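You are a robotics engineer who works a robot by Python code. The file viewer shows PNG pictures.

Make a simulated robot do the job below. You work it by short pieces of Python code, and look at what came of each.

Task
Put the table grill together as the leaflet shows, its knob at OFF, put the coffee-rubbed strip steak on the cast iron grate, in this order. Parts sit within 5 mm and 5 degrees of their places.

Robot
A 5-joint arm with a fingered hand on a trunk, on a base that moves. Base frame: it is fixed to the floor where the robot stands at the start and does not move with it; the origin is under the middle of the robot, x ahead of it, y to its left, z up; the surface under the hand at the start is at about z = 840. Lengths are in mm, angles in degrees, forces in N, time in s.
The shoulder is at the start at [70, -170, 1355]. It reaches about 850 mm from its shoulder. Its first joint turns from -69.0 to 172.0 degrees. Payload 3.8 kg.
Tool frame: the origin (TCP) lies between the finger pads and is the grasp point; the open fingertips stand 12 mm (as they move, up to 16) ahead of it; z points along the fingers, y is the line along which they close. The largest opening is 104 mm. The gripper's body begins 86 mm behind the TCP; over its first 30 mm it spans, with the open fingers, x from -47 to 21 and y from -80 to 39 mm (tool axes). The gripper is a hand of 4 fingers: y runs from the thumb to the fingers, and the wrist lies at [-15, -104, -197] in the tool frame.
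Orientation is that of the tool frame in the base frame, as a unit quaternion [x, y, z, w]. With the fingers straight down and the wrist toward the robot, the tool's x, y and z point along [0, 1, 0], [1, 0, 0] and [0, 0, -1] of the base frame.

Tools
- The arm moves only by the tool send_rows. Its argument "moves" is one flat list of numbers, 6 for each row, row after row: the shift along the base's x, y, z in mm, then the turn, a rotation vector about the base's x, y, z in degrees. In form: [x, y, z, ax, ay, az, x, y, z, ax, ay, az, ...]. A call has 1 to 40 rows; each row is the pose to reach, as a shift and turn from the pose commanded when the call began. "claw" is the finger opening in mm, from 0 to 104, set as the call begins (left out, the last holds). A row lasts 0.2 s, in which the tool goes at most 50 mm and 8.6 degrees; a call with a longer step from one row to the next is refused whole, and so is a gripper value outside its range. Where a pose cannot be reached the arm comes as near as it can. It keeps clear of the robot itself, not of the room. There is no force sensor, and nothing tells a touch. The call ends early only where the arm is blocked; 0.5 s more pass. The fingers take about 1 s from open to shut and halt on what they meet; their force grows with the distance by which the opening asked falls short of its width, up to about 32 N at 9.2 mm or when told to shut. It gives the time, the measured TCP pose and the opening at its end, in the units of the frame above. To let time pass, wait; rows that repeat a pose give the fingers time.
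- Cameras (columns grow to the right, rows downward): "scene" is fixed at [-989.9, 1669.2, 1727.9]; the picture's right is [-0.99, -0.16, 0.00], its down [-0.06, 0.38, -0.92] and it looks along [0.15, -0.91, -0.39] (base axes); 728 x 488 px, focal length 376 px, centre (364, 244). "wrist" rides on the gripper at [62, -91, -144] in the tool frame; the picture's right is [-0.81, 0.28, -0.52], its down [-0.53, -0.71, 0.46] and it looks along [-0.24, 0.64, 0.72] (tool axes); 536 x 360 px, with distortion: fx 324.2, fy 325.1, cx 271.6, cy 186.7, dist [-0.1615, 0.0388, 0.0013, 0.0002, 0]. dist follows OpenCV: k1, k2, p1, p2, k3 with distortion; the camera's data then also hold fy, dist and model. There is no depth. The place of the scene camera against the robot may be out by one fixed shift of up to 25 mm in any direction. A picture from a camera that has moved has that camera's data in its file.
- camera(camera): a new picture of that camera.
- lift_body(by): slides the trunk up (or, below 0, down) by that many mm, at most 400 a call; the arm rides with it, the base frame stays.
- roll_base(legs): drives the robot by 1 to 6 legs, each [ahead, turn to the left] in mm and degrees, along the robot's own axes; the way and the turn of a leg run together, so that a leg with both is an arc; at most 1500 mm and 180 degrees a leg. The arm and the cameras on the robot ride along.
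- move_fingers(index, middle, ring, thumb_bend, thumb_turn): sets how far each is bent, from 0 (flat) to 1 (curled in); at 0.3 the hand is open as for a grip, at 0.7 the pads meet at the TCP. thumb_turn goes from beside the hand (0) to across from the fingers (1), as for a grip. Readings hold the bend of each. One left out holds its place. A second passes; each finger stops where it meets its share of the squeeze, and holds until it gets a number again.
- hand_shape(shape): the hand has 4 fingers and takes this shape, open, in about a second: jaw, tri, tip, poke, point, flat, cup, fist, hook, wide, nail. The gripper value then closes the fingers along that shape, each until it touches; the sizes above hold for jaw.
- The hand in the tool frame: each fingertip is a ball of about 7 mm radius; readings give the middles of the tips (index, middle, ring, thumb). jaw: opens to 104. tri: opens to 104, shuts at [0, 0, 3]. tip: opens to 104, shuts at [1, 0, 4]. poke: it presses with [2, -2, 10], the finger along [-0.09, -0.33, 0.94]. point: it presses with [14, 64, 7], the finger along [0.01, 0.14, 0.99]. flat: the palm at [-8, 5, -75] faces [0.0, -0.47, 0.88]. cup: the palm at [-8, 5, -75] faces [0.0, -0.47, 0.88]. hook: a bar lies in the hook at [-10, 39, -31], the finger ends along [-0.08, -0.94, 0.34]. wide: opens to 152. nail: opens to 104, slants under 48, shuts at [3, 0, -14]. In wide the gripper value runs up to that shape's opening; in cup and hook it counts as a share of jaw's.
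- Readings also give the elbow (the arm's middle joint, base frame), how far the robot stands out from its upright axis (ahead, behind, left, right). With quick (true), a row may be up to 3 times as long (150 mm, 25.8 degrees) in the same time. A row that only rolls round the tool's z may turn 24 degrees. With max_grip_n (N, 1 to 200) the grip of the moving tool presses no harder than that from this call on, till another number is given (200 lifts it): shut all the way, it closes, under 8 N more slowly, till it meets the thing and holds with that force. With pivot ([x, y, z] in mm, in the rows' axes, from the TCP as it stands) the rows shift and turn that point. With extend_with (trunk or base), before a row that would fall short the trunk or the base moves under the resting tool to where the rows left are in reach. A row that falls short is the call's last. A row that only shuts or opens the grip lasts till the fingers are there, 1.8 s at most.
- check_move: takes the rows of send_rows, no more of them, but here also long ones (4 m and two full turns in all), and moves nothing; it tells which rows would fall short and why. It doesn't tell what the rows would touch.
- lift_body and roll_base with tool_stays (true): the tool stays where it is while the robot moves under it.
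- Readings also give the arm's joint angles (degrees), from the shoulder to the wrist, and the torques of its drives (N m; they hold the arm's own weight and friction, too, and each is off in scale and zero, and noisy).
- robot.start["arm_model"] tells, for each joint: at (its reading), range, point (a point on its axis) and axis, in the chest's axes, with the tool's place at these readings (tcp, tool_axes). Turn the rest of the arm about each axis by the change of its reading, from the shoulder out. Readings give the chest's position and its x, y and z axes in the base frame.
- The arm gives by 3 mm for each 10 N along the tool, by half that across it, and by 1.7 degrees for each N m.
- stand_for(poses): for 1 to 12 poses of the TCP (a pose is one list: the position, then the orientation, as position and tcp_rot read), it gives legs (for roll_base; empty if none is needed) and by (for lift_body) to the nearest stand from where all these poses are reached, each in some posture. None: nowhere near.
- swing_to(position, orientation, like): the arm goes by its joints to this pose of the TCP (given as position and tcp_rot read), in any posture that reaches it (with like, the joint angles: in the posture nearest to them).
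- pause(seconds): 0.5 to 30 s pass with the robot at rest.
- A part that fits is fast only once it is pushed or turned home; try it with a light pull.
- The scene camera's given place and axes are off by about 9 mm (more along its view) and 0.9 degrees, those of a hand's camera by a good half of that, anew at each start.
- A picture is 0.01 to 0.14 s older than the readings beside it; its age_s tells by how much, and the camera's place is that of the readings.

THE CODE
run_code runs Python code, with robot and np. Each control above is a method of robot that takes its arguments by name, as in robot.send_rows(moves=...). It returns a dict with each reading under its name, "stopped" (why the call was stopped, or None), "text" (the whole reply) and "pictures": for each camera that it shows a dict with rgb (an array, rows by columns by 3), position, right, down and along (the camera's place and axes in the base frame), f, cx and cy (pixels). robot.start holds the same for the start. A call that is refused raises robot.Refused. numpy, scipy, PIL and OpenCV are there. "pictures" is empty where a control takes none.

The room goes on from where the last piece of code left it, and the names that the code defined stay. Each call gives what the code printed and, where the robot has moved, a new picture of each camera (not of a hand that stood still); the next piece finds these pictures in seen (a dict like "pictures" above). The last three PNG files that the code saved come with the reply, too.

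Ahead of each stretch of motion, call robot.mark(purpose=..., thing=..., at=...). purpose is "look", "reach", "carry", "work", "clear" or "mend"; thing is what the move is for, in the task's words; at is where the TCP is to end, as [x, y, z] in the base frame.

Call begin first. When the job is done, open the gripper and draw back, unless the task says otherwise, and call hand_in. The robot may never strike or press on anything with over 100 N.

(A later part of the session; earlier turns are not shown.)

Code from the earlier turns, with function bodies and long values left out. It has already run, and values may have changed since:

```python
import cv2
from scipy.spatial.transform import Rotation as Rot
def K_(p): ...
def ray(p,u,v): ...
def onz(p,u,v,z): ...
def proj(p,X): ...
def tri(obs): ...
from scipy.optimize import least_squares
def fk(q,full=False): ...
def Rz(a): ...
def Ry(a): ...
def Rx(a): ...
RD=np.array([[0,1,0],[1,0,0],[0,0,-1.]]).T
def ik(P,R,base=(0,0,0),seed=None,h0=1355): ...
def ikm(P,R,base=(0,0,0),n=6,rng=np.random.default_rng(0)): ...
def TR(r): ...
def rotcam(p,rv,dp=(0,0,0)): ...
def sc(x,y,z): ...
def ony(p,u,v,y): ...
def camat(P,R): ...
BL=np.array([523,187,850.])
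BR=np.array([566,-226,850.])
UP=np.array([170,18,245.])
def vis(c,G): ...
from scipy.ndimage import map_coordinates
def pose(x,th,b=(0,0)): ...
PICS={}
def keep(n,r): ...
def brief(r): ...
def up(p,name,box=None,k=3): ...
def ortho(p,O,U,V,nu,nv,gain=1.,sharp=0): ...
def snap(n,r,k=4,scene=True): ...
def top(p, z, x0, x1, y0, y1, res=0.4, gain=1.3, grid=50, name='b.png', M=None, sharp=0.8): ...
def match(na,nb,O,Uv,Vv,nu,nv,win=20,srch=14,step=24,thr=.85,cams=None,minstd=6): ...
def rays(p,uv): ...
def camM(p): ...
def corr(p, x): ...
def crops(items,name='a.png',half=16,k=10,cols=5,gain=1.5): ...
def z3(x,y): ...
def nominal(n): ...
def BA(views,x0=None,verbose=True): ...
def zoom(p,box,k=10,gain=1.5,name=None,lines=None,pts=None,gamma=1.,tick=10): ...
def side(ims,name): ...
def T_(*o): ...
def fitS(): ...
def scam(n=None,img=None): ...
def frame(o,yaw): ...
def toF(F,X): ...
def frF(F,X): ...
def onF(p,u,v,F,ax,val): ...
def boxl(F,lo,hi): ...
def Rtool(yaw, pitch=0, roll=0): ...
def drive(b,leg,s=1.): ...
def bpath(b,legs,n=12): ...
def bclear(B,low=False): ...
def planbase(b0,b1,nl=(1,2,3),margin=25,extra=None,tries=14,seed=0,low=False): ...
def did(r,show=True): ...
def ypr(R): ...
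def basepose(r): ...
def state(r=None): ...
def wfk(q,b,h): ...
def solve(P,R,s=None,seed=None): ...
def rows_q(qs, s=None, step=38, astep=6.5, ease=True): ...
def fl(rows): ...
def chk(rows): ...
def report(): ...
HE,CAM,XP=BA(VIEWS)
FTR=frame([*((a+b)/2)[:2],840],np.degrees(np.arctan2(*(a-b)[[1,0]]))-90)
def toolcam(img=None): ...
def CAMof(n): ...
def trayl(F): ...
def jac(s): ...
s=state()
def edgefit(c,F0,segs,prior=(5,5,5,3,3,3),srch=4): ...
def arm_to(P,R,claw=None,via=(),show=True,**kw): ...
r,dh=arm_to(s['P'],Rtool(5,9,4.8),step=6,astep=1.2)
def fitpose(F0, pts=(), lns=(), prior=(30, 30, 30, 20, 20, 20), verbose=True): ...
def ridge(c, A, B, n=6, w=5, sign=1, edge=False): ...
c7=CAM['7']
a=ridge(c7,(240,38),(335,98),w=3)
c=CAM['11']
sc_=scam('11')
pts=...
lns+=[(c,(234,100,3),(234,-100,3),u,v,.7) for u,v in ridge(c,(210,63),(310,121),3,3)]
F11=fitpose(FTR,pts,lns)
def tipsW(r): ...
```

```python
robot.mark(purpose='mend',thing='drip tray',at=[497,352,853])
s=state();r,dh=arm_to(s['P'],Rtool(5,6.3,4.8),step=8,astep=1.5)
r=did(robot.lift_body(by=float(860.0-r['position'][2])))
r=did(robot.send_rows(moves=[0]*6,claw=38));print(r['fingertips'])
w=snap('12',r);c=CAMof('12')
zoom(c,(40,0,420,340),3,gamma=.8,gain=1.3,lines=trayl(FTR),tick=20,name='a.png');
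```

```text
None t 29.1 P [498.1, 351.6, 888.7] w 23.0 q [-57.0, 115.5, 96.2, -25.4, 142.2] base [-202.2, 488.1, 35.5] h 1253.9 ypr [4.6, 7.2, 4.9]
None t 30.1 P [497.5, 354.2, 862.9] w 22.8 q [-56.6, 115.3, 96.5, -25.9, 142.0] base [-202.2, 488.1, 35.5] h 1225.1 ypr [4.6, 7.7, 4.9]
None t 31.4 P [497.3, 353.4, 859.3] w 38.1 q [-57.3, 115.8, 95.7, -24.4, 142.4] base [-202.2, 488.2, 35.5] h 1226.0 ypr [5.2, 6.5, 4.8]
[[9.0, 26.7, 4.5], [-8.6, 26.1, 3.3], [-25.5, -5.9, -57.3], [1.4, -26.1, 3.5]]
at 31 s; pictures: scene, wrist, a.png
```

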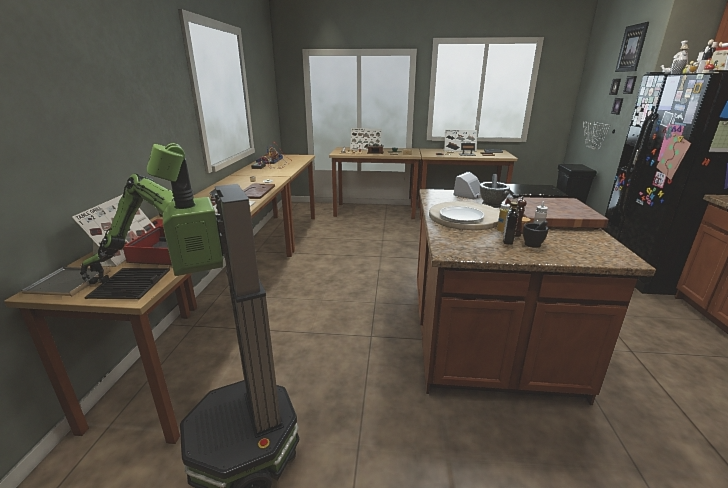

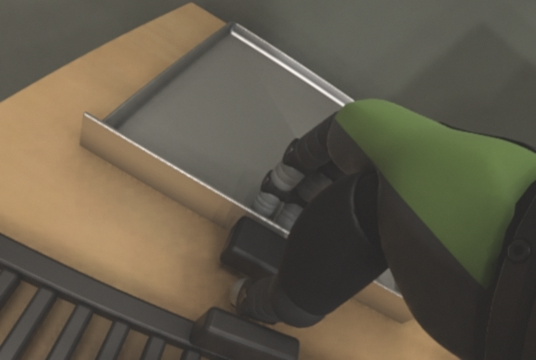

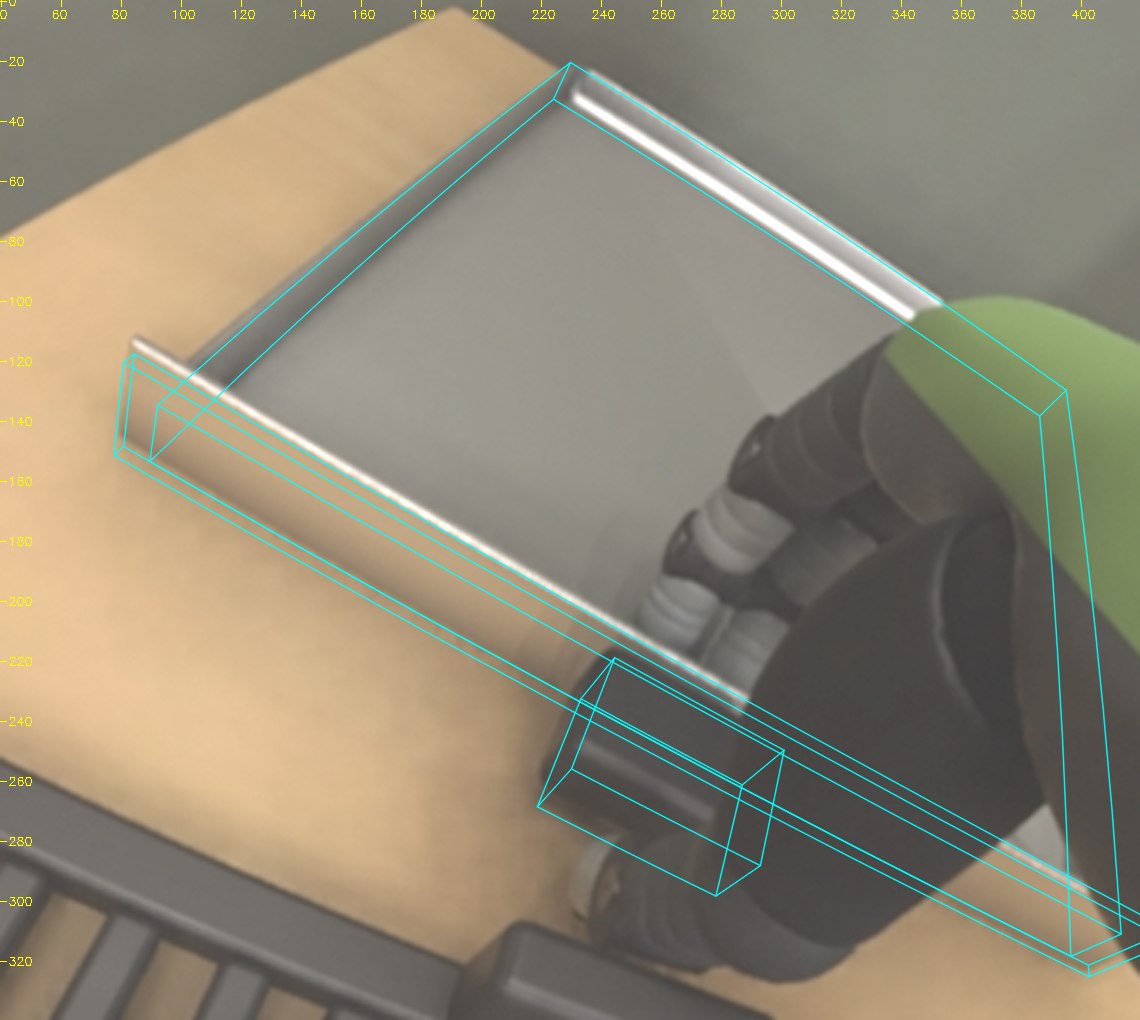

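```python
r=did(robot.lift_body(by=-5.8))
r=did(robot.send_rows(moves=[0]*6,claw=0));print(r['fingertips'])
w=snap('13',r);CAMof('13')
robot.mark(purpose='carry',thing='drip tray',at=[110,-13,868])
s=state();r,dh=arm_to(s['P'],Rtool(5,12.5,4.8),step=8,astep=1.5);print(r['fingertips'],r['joint torques'])
w=snap('14',r);CAMof('14')
side([zoom(CAM[n],(210,180,310,310),6,gamma=.6,gain=1.3) for n in ('13','14')],'a.png')
zoom(scam('14'),(10,235,140,305),11,gamma=.7,gain=1.3,name='b.png')
zoom(CAM['14'],(40,0,420,340),3,gamma=.8,gain=1.3,lines=trayl(FTR),tick=20,name='c.png');
```

```text
None t 32.3 P [498.3, 352.4, 855.0] w 36.6 q [-57.9, 116.6, 95.0, -23.8, 143.2] base [-202.2, 488.1, 35.5] h 1221.2 ypr [5.0, 6.4, 4.8]
None t 33.6 P [496.0, 354.4, 852.9] w 24.9 q [-57.8, 116.4, 95.3, -24.1, 142.9] base [-202.2, 488.1, 35.5] h 1220.9 ypr [5.2, 6.4, 4.7]
[[8.7, 21.4, 4.8], [-10.3, 20.8, 3.0], [-26.0, -7.0, -61.5], [0.1, -20.7, 1.8]]
None t 35.1 P [497.4, 352.9, 876.5] w 23.8 q [-50.0, 108.7, 101.3, -31.5, 133.2] base [-202.2, 488.1, 35.5] h 1219.9 ypr [4.8, 12.6, 4.9]
[[8.6, 20.4, 4.4], [-9.6, 21.0, 4.2], [-24.9, -4.2, -65.2], [-1.5, -19.8, 2.3]] [9.56, 9.86, 0.03, -1.4, -0.03, -0.78, 0.04]
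at 35 s; pictures: scene, wrist, a.png, b.png, c.png
```

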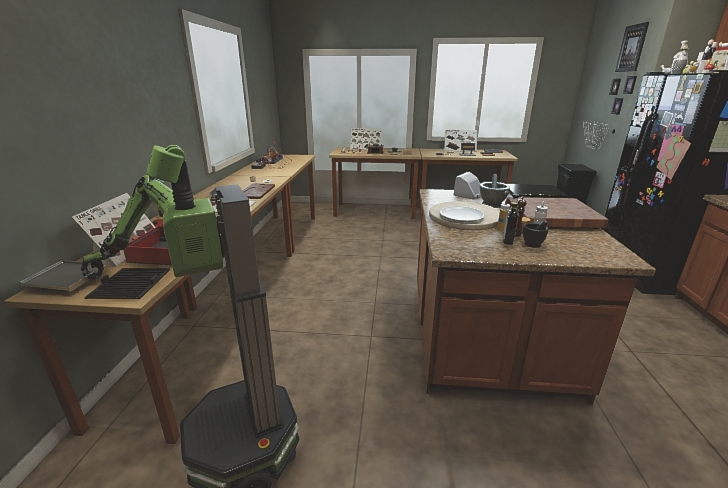

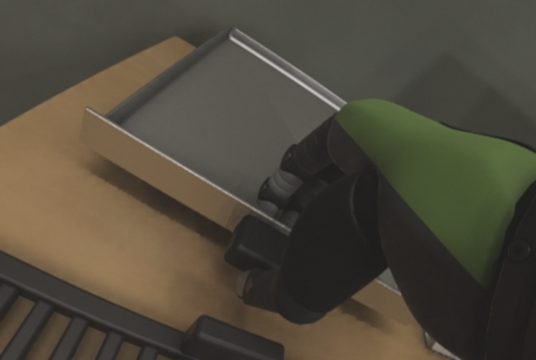

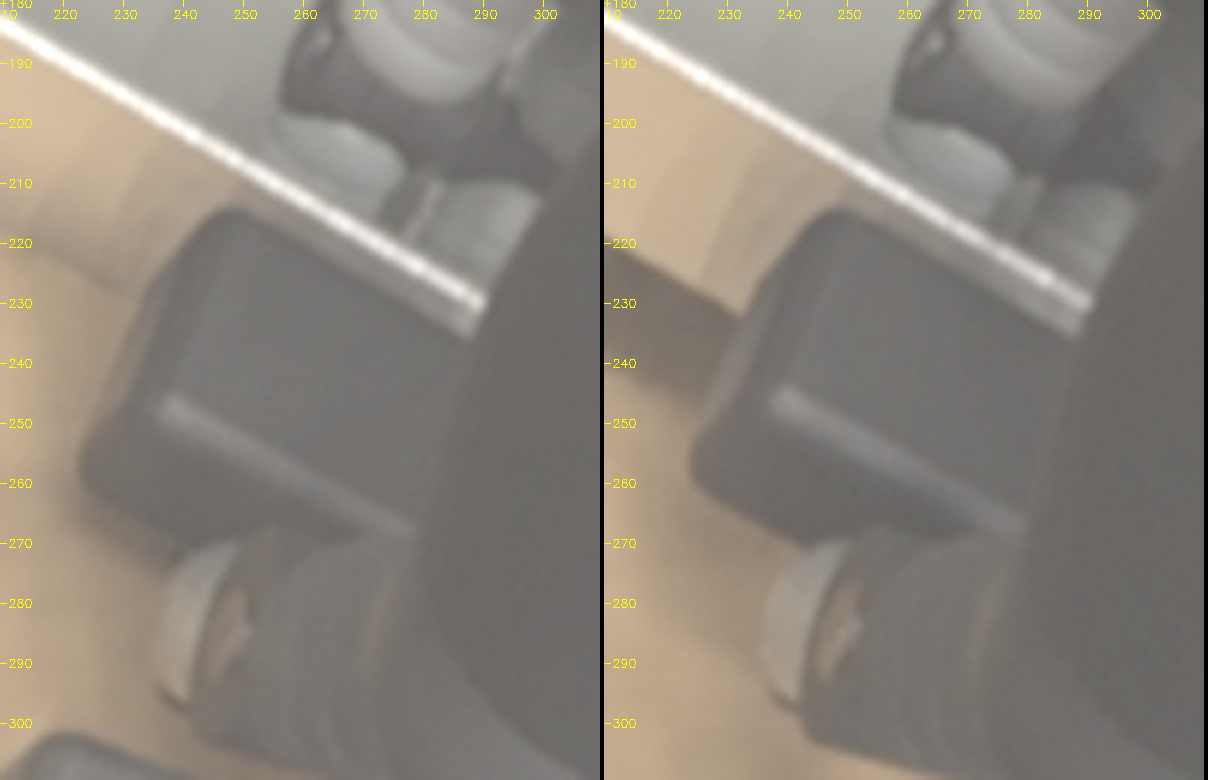

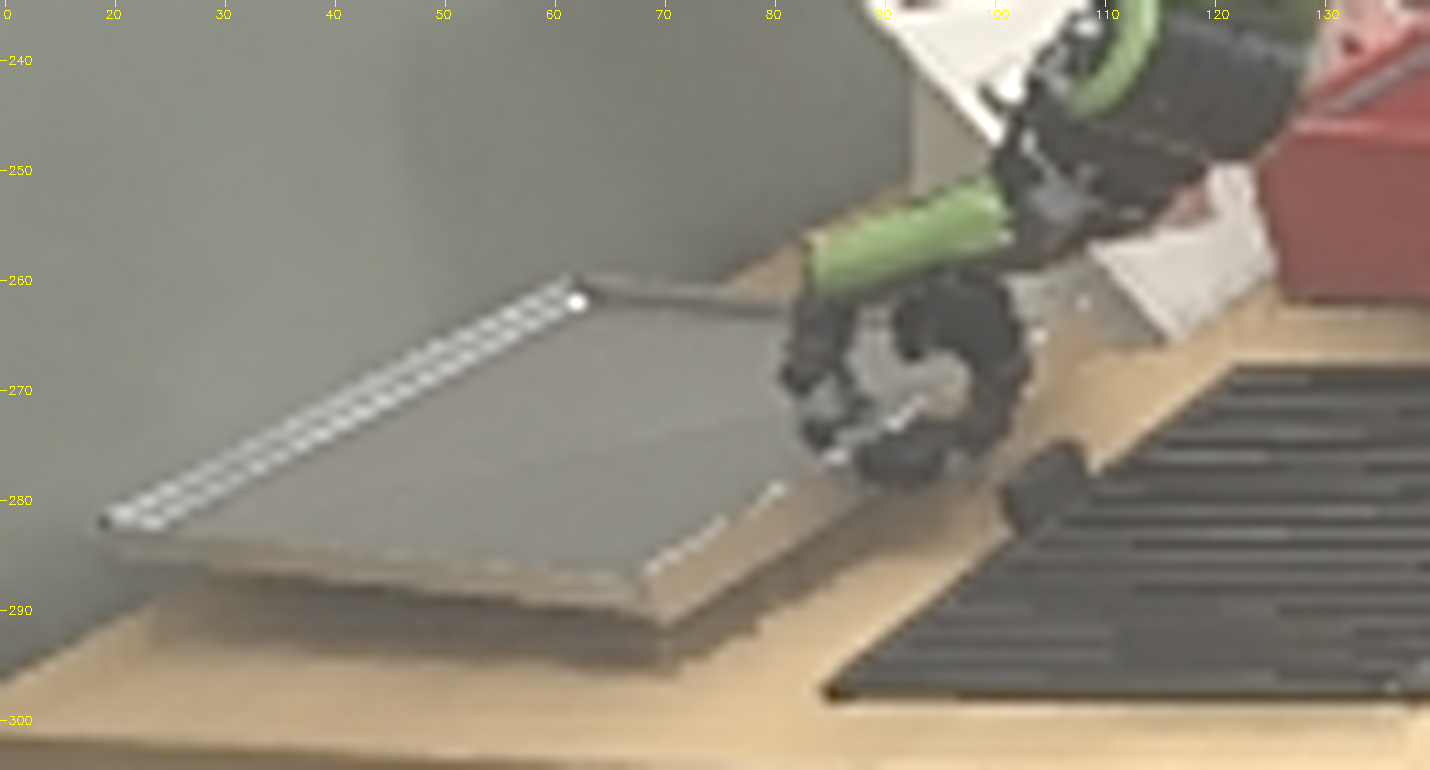

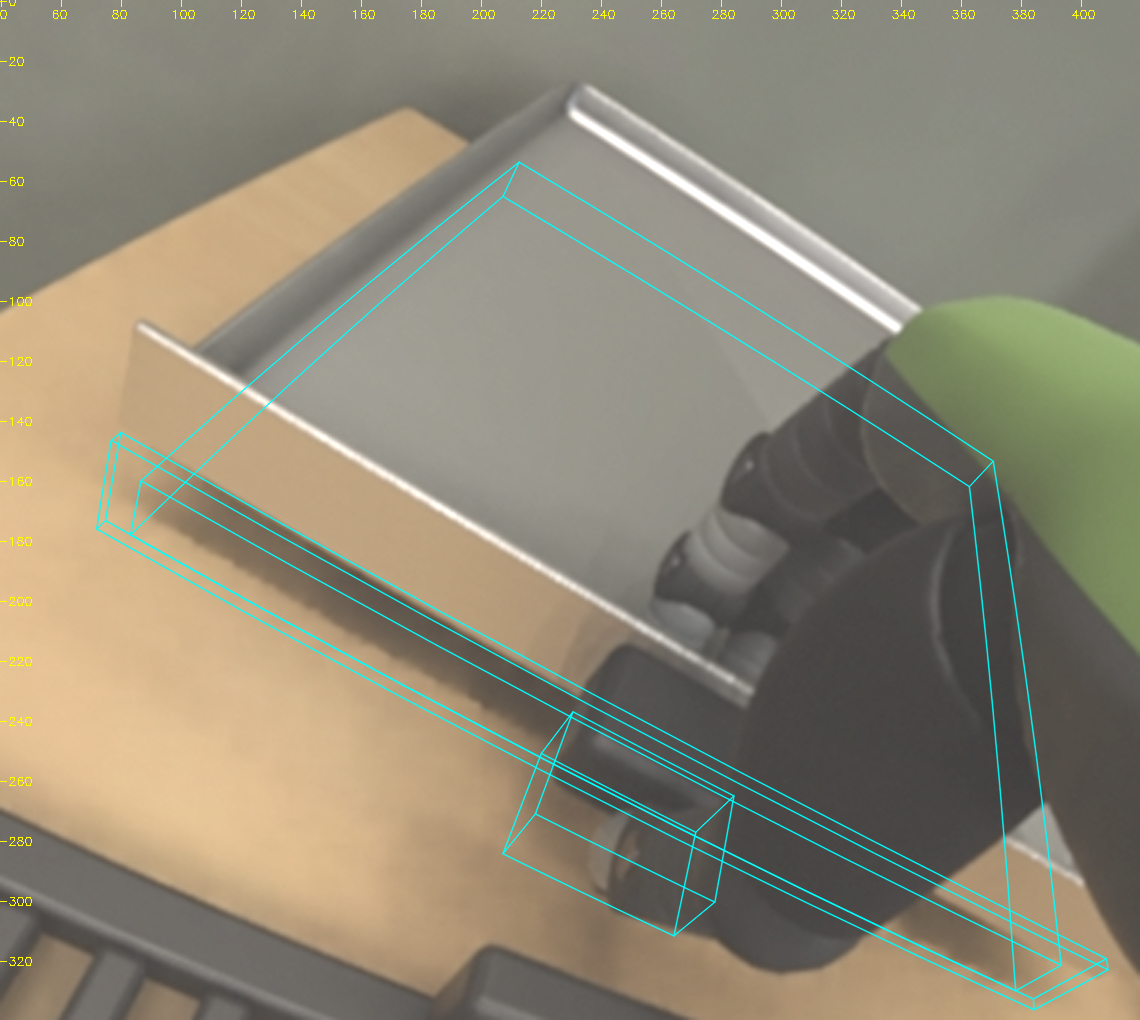

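```python
def fittray(c,F0,extra_pts=(),extra_l=(),nose=True,prior=(30,30,30,20,20,20),it=2,verbose=True):
    F=F0
    for k in range(it):
        pj=lambda X:proj(c,frF(F,X))[0]
        lns=[(c,(0,121,25),(0,-121,25),u,v,.4) for u,v in list(ridge(c,pj((0,112,25)),pj((0,30,25)),4,5))+list(ridge(c,pj((0,-88,25)),pj((0,-95,25)),1,5))]
        if nose:
            lns+=[(c,(240.7,100,3),(240.7,-100,3),u,v,.5) for u,v in ridge(c,pj((240.7,100,3)),pj((240.7,-15,3)),3,4)]
            lns+=[(c,(237,100,16),(237,-100,16),u,v,.5) for u,v in ridge(c,pj((237,100,16)),pj((237,-15,16)),3,2.5)]
        F=fitpose(F0,[(c,*p) for p in extra_pts],lns+list(extra_l),prior,verbose and k==it-1)
    return F
c=CAM['14'];ep=[((0,121.5,25),85.8,107.3,.5),((238.2,114.1,16.2),231.5,27.5,1.),((-1.5,121.5,0),79,141.5,1.5),((-1.5,-121.5,0),403,313,3)]
F14=fitpose((FTR[0]+[0,0,22],FTR[1]),[(c,*p) for p in ep]+[(c,(0,-90,25),385,286,4)])
F14=fittray(c,F14,ep)
def camTCP(c):
    tc=toolcam();R=camM(c)@camM(tc).T;return c['position']-R@tc['position'],R
def rel(F,P,R): return (R.T@(F[0]-P),R.T@F[1])
def absF(G,P,R): return (P+R@G[0],R@G[1])
GT=rel(F14,*camTCP(c));print(toF(F14,tipsW(PICS['14']['r']))[[0,1,3]])
def toolfor(F,G):
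    R=F[1]@G[1].T;return F[0]-R@G[0],R
zoom(scam('14'),(10,235,140,305),11,gamma=.7,gain=1.3,lines=trayl(F14),name='b.png')
FB=frame([495.9,151.2,0],2.45)
Fin=(frF(FB,[-260-240-30,-147.3,854]),FB[1]);Pi,Ri=toolfor(Fin,GT);print(Pi,ypr(Ri))
s=state()
LF=np.array([BL+(BR-BL)*a+UP*b for a in np.linspace(0,1,21) for b in np.linspace(0,1,16)])
TP=np.array([(u,v,0) for u in np.linspace(-25,240,8) for v in np.linspace(-121,121,8)])
for rx,ry in((430,-430),(450,-430),(470,-430),(450,-460)):
    b1=np.r_[Pi[:2]-(Rz(2.45)@[rx,ry,0])[:2],2.45];x,e=ik(Pi,Ri,b1)
    c_,L=planbase(s['b'],b1,nl=(2,),tries=6)
    hc=x[5]+140;dm=1e9
    for b in bpath(s['b'],L): dm=min(dm,np.linalg.norm(frF(absF(GT,*wfk(x[:5],b,hc)),TP)[:,None]-LF,axis=2).min())
    print(rx,ry,b1,x,round(e,1),L.round(1).tolist(),'leaflet',round(dm))
```

```text
pose [517.1 357.9 860.2] ypr [2.9, 4.2, -1.3] res [-0.2  0.2 -0.2 -0.   1.  -0.9 -0.9  1.3  1.6 -1. ] sd [1.8 1.4 1.5 0.9 0.4 0.4]
pose [513.3 355.5 860.5] ypr [3.3, 4.0, 0.4] res [-0.4  0.8  0.4 -1.   0.1 -0.3 -1.2  3.5  0.5  0.2  0.1  0.   0.1 -0.1 -0.  -0.  -0.5 -0.1  0.3] sd [2.  1.4 1.7 0.3 0.3 0.3]
[[  5.6   7.9  16.5]
 [  6.8 -10.2  15.3]
 [-34.1  -3.4  11.7]]
[-43.1 -20.9 871. ] [4.0, 8.6, 4.5]
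430 -430 [-491.1  390.4    2.5] [ -44.3   91.7  105.   -10.3   93.3 1259.7] 0.0 [[-122.6, -14.4], [-189.6, -18.6]] leaflet 51
450 -430 [-511.1  389.5    2.5] [ -43.9   96.7  104.6   -9.9   98.4 1239.3] 0.0 [[-123.1, -15.6], [-208.5, -17.4]] leaflet 38
470 -430 [-531.1  388.6    2.5] [ -43.5  101.7  103.8   -8.9  103.5 1218.7] 0.0 [[-131.3, -17.3], [-219.9, -15.6]] leaflet 25
450 -460 [-512.4  419.5    2.5] [ -44.    95.7   98.6   -3.9   97.4 1243.6] 0.0 [[-121.0, -25.9], [-204.2, -7.0]] leaflet 8
at 35 s; pictures: b.png
```

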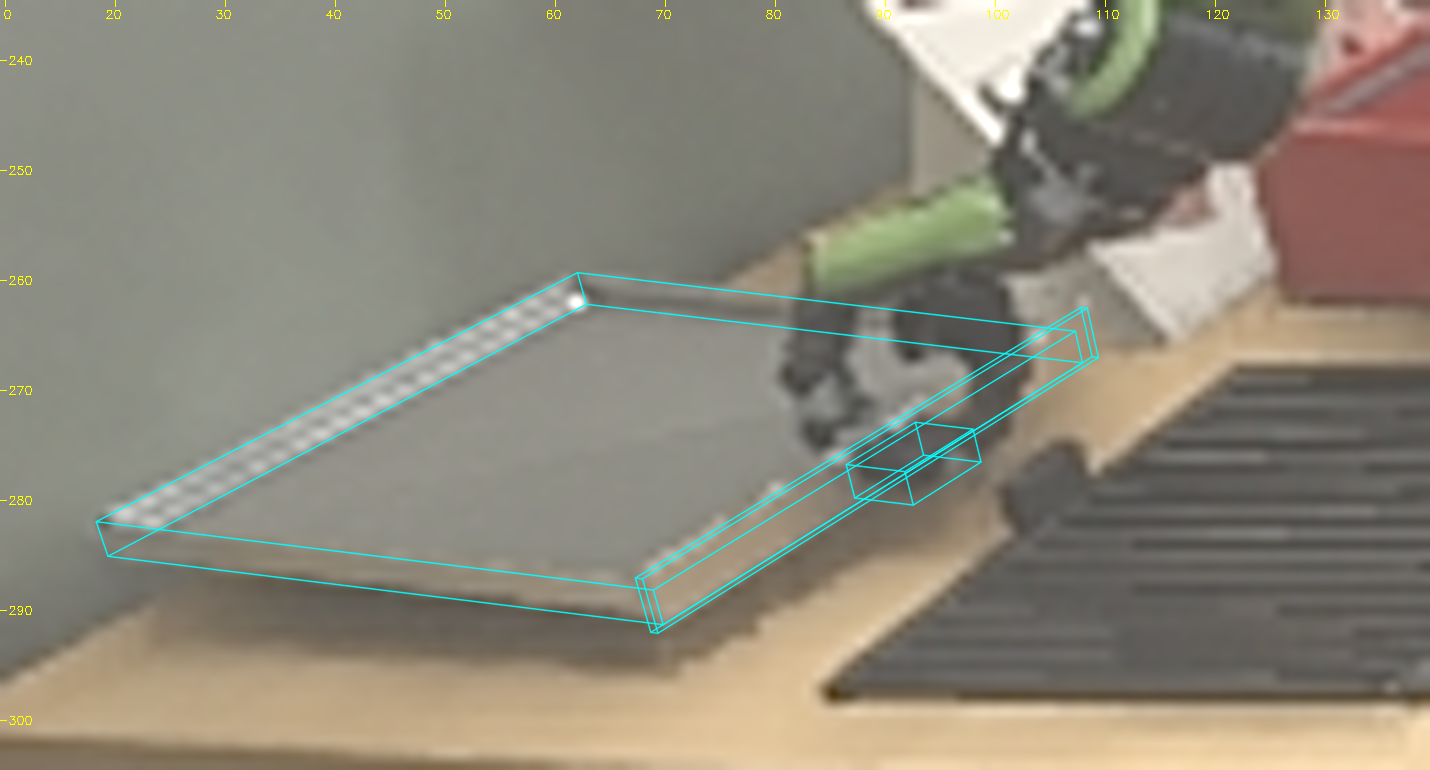

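```python
b1=drive(s['b'],[-312,-32.9]);print(b1)
x,e=ik(Pi,Ri,b1);print(x,e)
r=did(robot.lift_body(by=185))
s=state();rows,qq=rows_q([x[:5]],s,step=22,astep=4)
for q in qq[::3]:
    X=frF(absF(GT,*wfk(q,s['b'],s['h'])),TP);print(X[:,0].max().round(),X[:,2].min().round(),ypr(absF(GT,*wfk(q,s['b'],s['h']))[1]@RD))
r=did(robot.send_rows(moves=fl(rows)));print(r['fingertips'])
w=snap('15',r,k=2);CAMof('15')
```

```text
[-489.6  386.7    2.5]
[ -44.3   91.4  105.7  -11.1   93.1 1260.5] 3.826520816577994e-13
None t 37.8 P [498.7, 351.2, 1060.6] w 23.2 q [-49.3, 108.1, 101.4, -31.6, 132.4] base [-202.2, 488.1, 35.5] h 1402.9 ypr [4.8, 12.8, 4.9]
758.0 1039.0 [5.6, 3.3, 0.1]
737.0 1018.0 [14.9, 0.1, -0.8]
704.0 997.0 [27.1, -1.1, -0.5]
677.0 996.0 [35.3, -0.0, 0.0]
None t 40.2 P [397.4, 386.1, 1015.0] w 23.1 q [-44.3, 91.0, 105.8, -11.2, 93.0] base [-202.2, 488.1, 35.5] h 1406.5 ypr [36.5, 8.6, 4.7]
[[8.1, 20.5, 3.9], [-9.7, 19.4, 3.9], [-24.9, -4.2, -65.2], [2.8, -21.6, 2.8]]
at 40 s; pictures: scene, wrist
```

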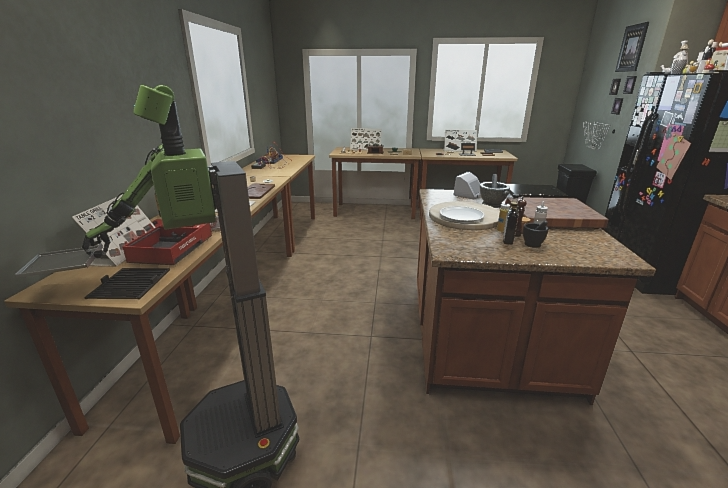

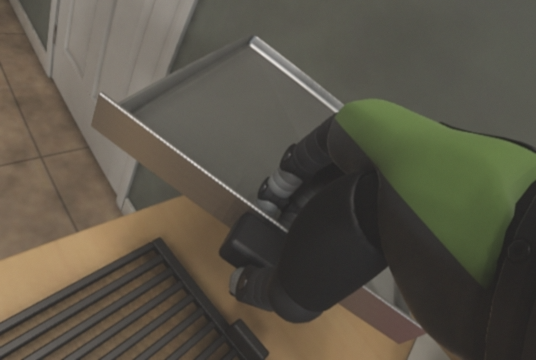

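```python
w=dict(seen['wrist']);c=CAM['15']
side([zoom(CAM['14'],(210,180,310,310),6,gamma=.6,gain=1.3),zoom(c,(210,180,310,310),6,gamma=.6,gain=1.3),zoom(w,(210,180,310,310),6,gamma=.6,gain=1.3)],'a.png')
ep=[((0,121.5,25),100,93,.7),((238.2,114.1,16.2),254.5,35.5,1.),((-1.5,121.5,0),92,125,1.),((-1.5,-121.5,0),398,343,1.5)]
F15=fitpose(absF(GT,*camTCP(c)),[(c,*p) for p in ep]);F15=fittray(c,F15,ep)
G15=rel(F15,*camTCP(c));print(toF(F15,tipsW(PICS['15']['r']))[[0,1,3]],ypr(GT[1].T@G15[1]@RD))
zoom(c,(60,10,440,360),3,gamma=.8,gain=1.3,lines=trayl(F15),tick=20,name='b.png');
```

```text
pose [406.8 395.9 999.1] ypr [28.5, -0.5, 1.1] res [ 0.2 -0.3  0.3  0.1 -0.5  0.7 -0.1 -0.3] sd [0.6 1.2 0.8 0.6 0.4 0.4]
pose [406.5 394.9 998.6] ypr [28.9, -0.6, 1.8] res [ 0.3  0.2 -0.3 -0.1 -1.   1.  -1.   0.8  0.5  0.3  0.  -0.  -0.  -0.7 -0.1 -0.2 -0.4  0.4  1.3] sd [0.5 1.1 0.8 0.3 0.1 0.3]
[[  7.1   8.2  16.1]
 [  8.6  -9.5  15. ]
 [-33.5  -2.8  10.4]] [-6.1, -0.6, 1.7]
at 40 s; pictures: a.png, b.png
```

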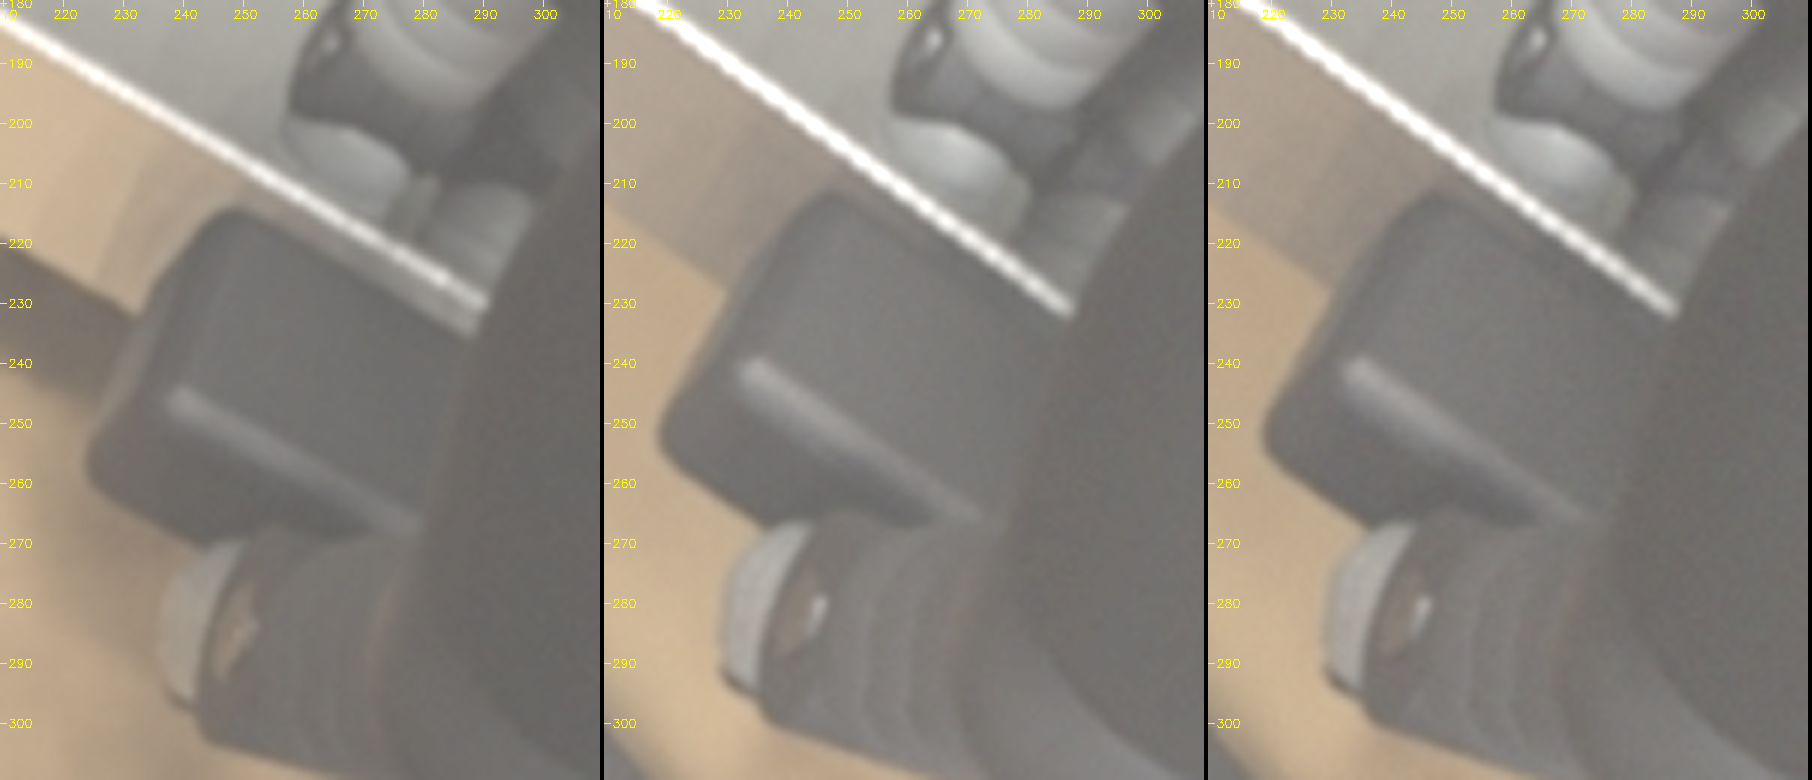

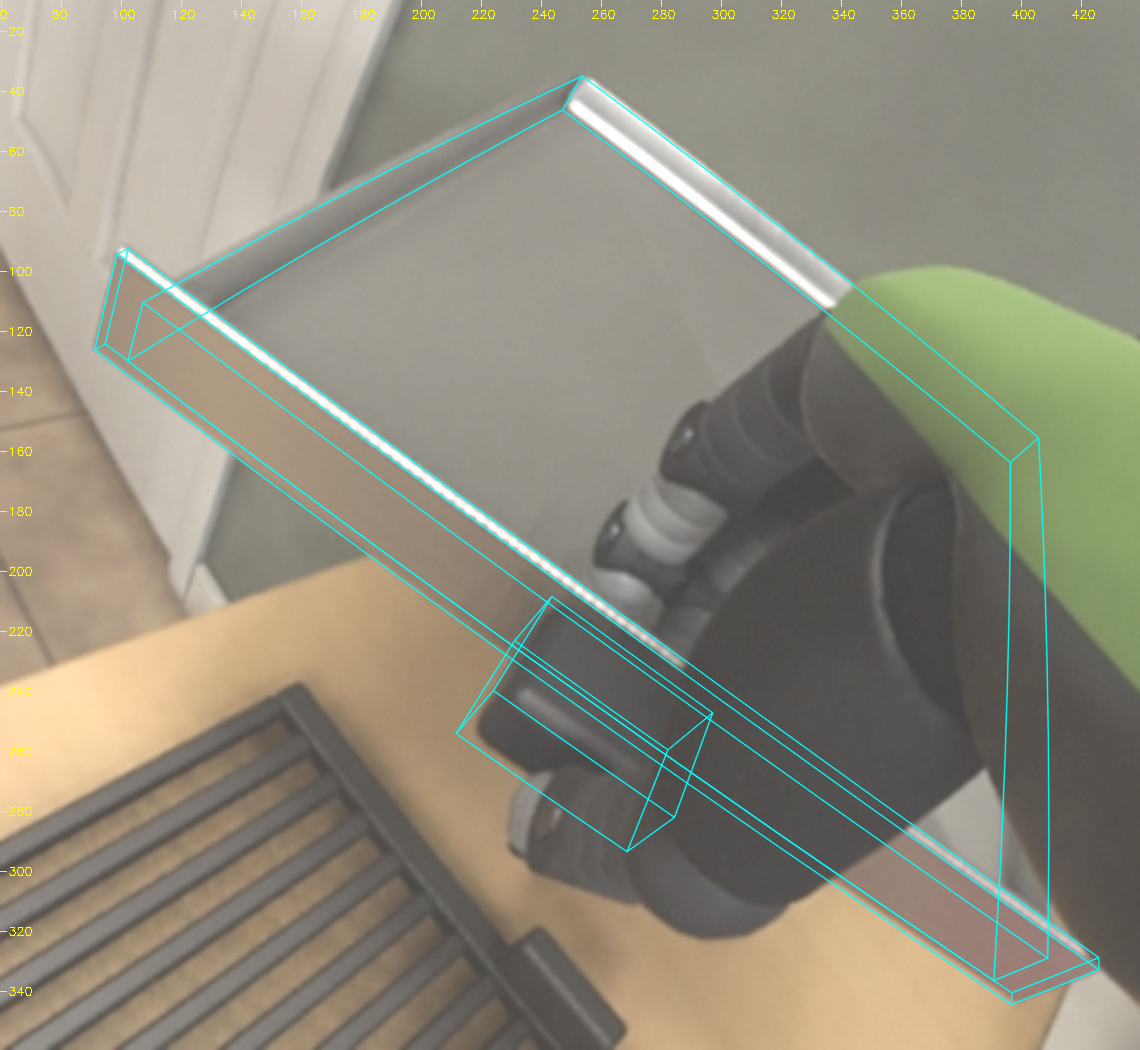

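```python
s=state();L=[[-312,-32.9]]
print([round(np.linalg.norm(frF(absF(G15,*wfk(s['q'],b,s['h'])),TP)[:,None]-LF,axis=2).min()) for b in bpath(s['b'],L)])
dm=min(np.linalg.norm(frF(absF(G15,*wfk(s['q'],b,s['h'])),TP)[:,None]-LF,axis=2).min() for b in bpath(s['b'],L,30))
assert dm>35
r=did(robot.roll_base(legs=[[-312,-32.4]]));print(r['fingertips'])
w=snap('16',r);c=CAMof('16');up(w,'a.png')
zoom(scam('16'),(100,190,260,300),9,gamma=.7,gain=1.3,name='b.png');
```

```text
[122, 89, 53, 57, 92, 127, 165, 204, 243, 276, 311, 350]
None t 42.9 P [-34.3, -16.1, 1015.5] w 23.1 q [-44.3, 91.1, 105.9, -11.4, 93.1] base [-487.4, 384.1, 3.4] h 1406.9 ypr [4.4, 8.5, 4.6]
[[9.8, 18.8, 4.7], [-6.3, 22.3, 5.5], [-24.9, -4.2, -65.2], [-8.1, -20.0, 2.1]]
at 43 s; pictures: scene, wrist, a.png, b.png
```

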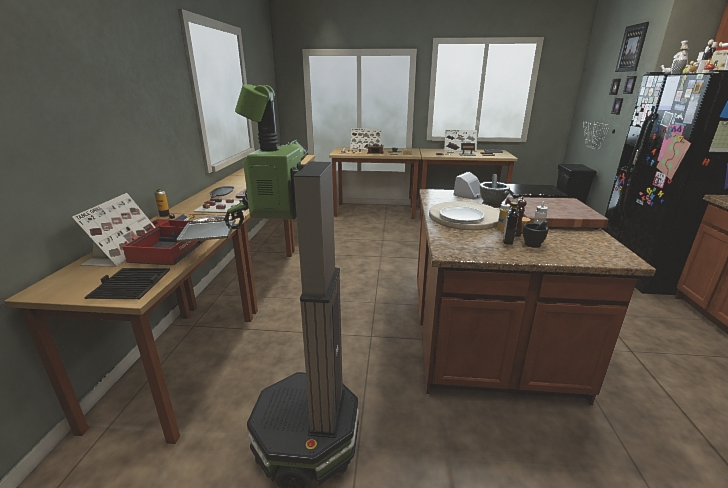

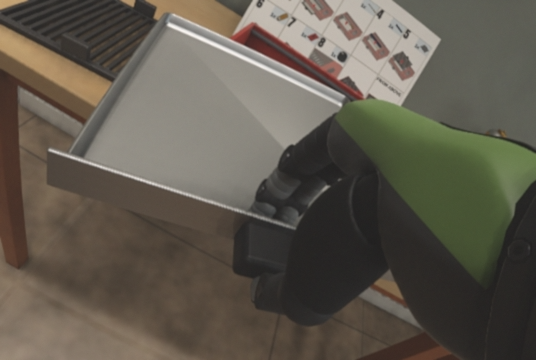

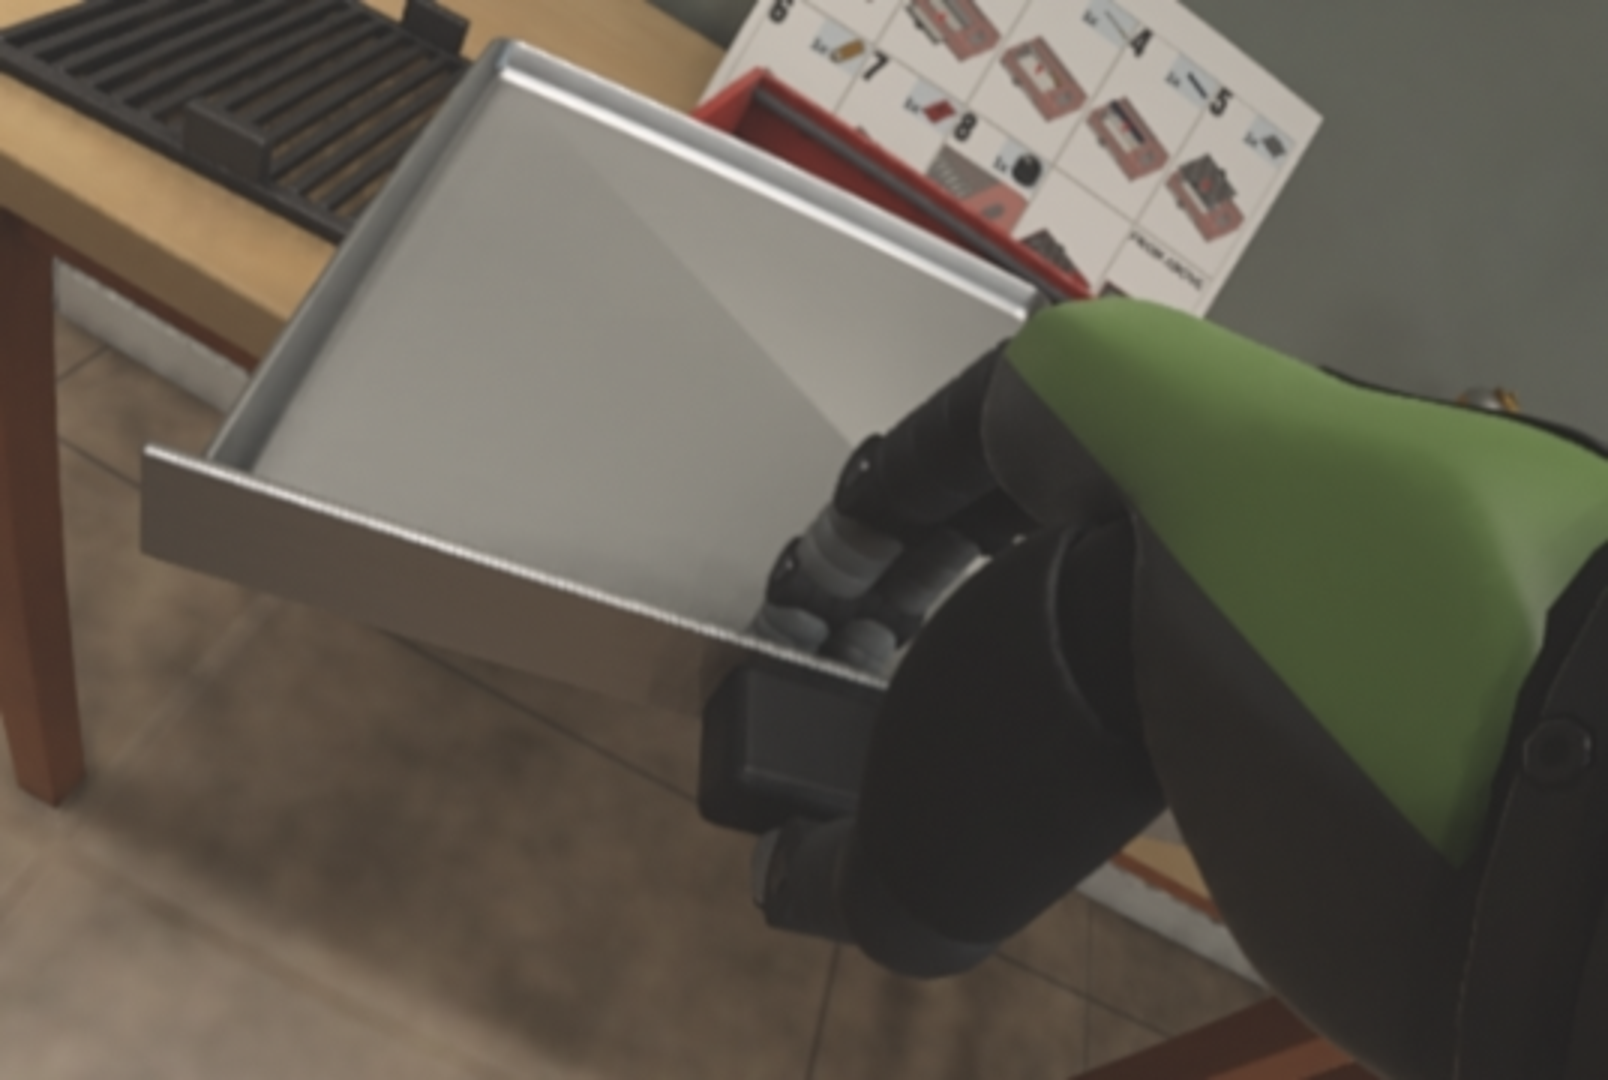

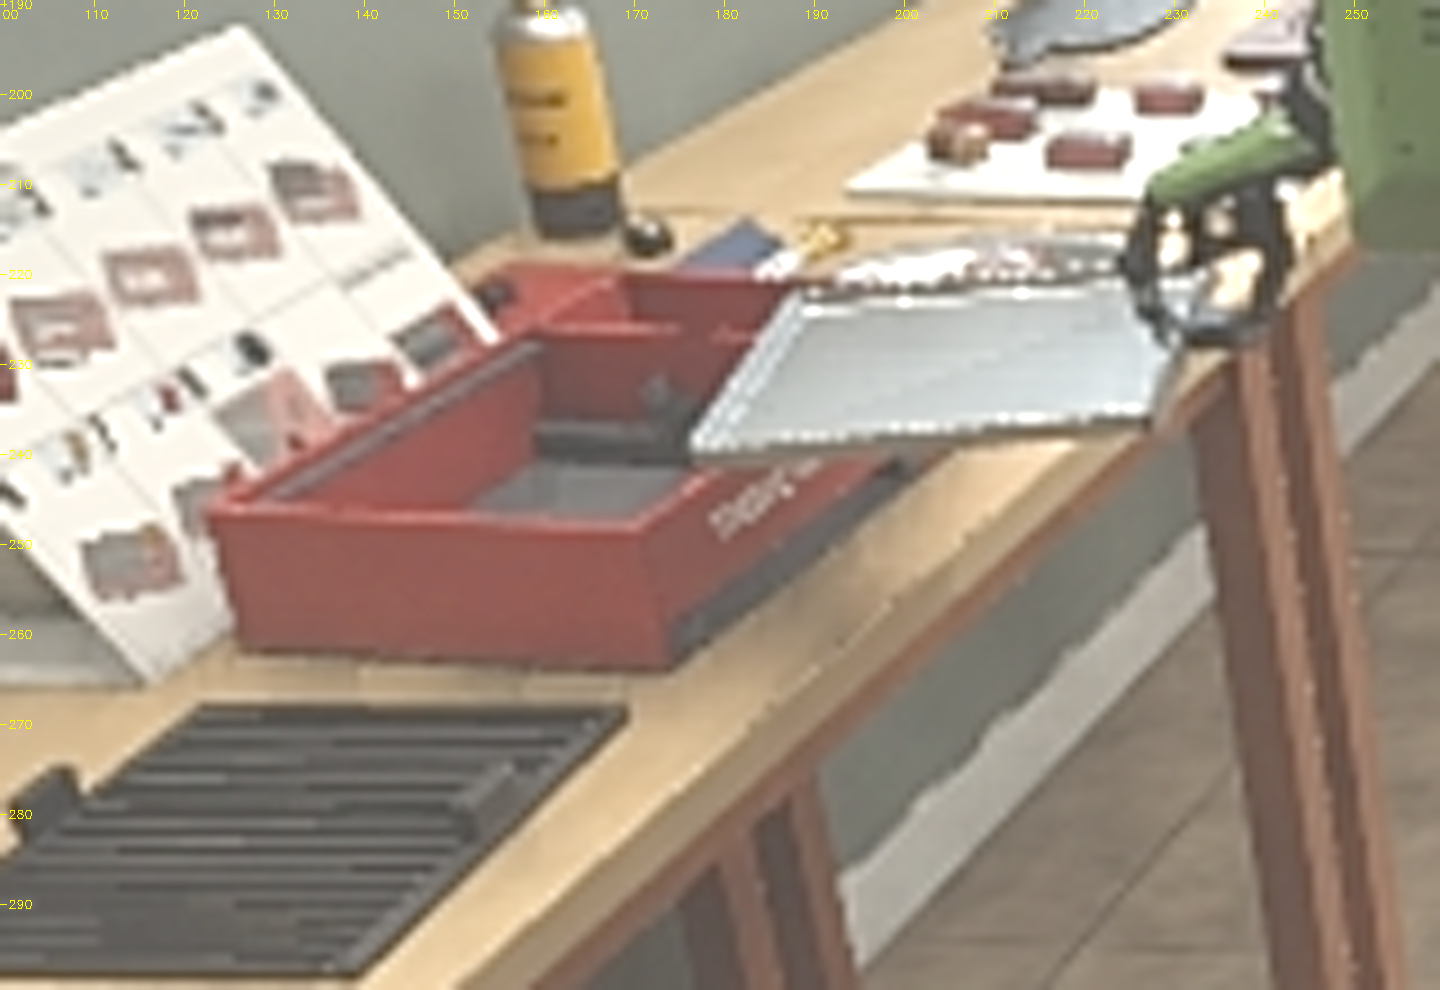

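```python
c=CAM['16']
ep=[((0,121.5,25),*z3(145,446),.7),((238.2,114.1,16.2),*z3(503,38),1.),((-1.5,121.5,0),*z3(141,552),1.),((238.2,-114.1,16.2),*z3(1047,291),2)]
F16=fitpose(absF(GT,*camTCP(c)),[(c,*p) for p in ep]+[(c,(0,-20,25),*z3(886,686),6)])
def fittray(c,F0,extra_pts=(),extra_l=(),nose=True,prior=(30,30,30,20,20,20),it=2,verbose=True,right=True,nr=-15):
    F=F0
    for k in range(it):
        pj=lambda X:proj(c,frF(F,X))[0]
        l=list(ridge(c,pj((0,112,25)),pj((0,10,25)),4,5))
        if right: l+=list(ridge(c,pj((0,-88,25)),pj((0,-95,25)),1,5))
        lns=[(c,(0,121,25),(0,-121,25),u,v,.4) for u,v in l]
        if nose:
            lns+=[(c,(240.7,100,3),(240.7,-100,3),u,v,.5) for u,v in ridge(c,pj((240.7,100,3)),pj((240.7,nr,3)),3,4)]
            lns+=[(c,(237,100,16),(237,-100,16),u,v,.5) for u,v in ridge(c,pj((237,100,16)),pj((237,nr,16)),3,2.5)]
        F=fitpose(F0,[(c,*p) for p in extra_pts],lns+list(extra_l),prior,verbose and k==it-1)
    return F
F16=fittray(c,F16,ep,right=False,nr=-90)
G16=rel(F16,*camTCP(c));print(toF(F16,tipsW(PICS['16']['r']))[[0,1,3]],ypr(GT[1].T@G16[1]@RD))
zoom(c,(30,0,410,340),3,gamma=.8,gain=1.3,lines=trayl(F16),tick=20,name='a.png')
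zoom(scam('16'),(160,200,260,270),14,gamma=.7,gain=1.3,lines=trayl(F16),name='b.png')
side([zoom(c,(210,180,310,320),6,gamma=.5,gain=1.3),zoom(seen['wrist'],(210,180,310,320),6,gamma=.5,gain=1.3)],'c.png')
```

```text
pose [-18.7 -13.3 997. ] ypr [18.2, -1.0, -2.0] res [-0.3  0.2  0.3  0.1  0.3 -0.3 -0.7 -0.2  1.1  0.1] sd [1.6 1.5 2.8 0.6 0.5 0.3]
pose [-20.4 -14.8 998.5] ypr [18.4, -1.3, -1.5] res [-0.1  0.5  0.3 -0.4 -0.2  0.5 -0.7  0.4  0.6  0.1 -0.1 -0.1  0.4  0.2  0.4 -0.9 -0.2  0. ] sd [1.6 1.4 2.2 0.2 0.3 0.2]
[[  7.1   7.9  16.3]
 [  6.9  -8.4  14.3]
 [-34.6  -0.1  10.5]] [15.6, -1.3, -1.5]
at 43 s; pictures: a.png, b.png, c.png
```

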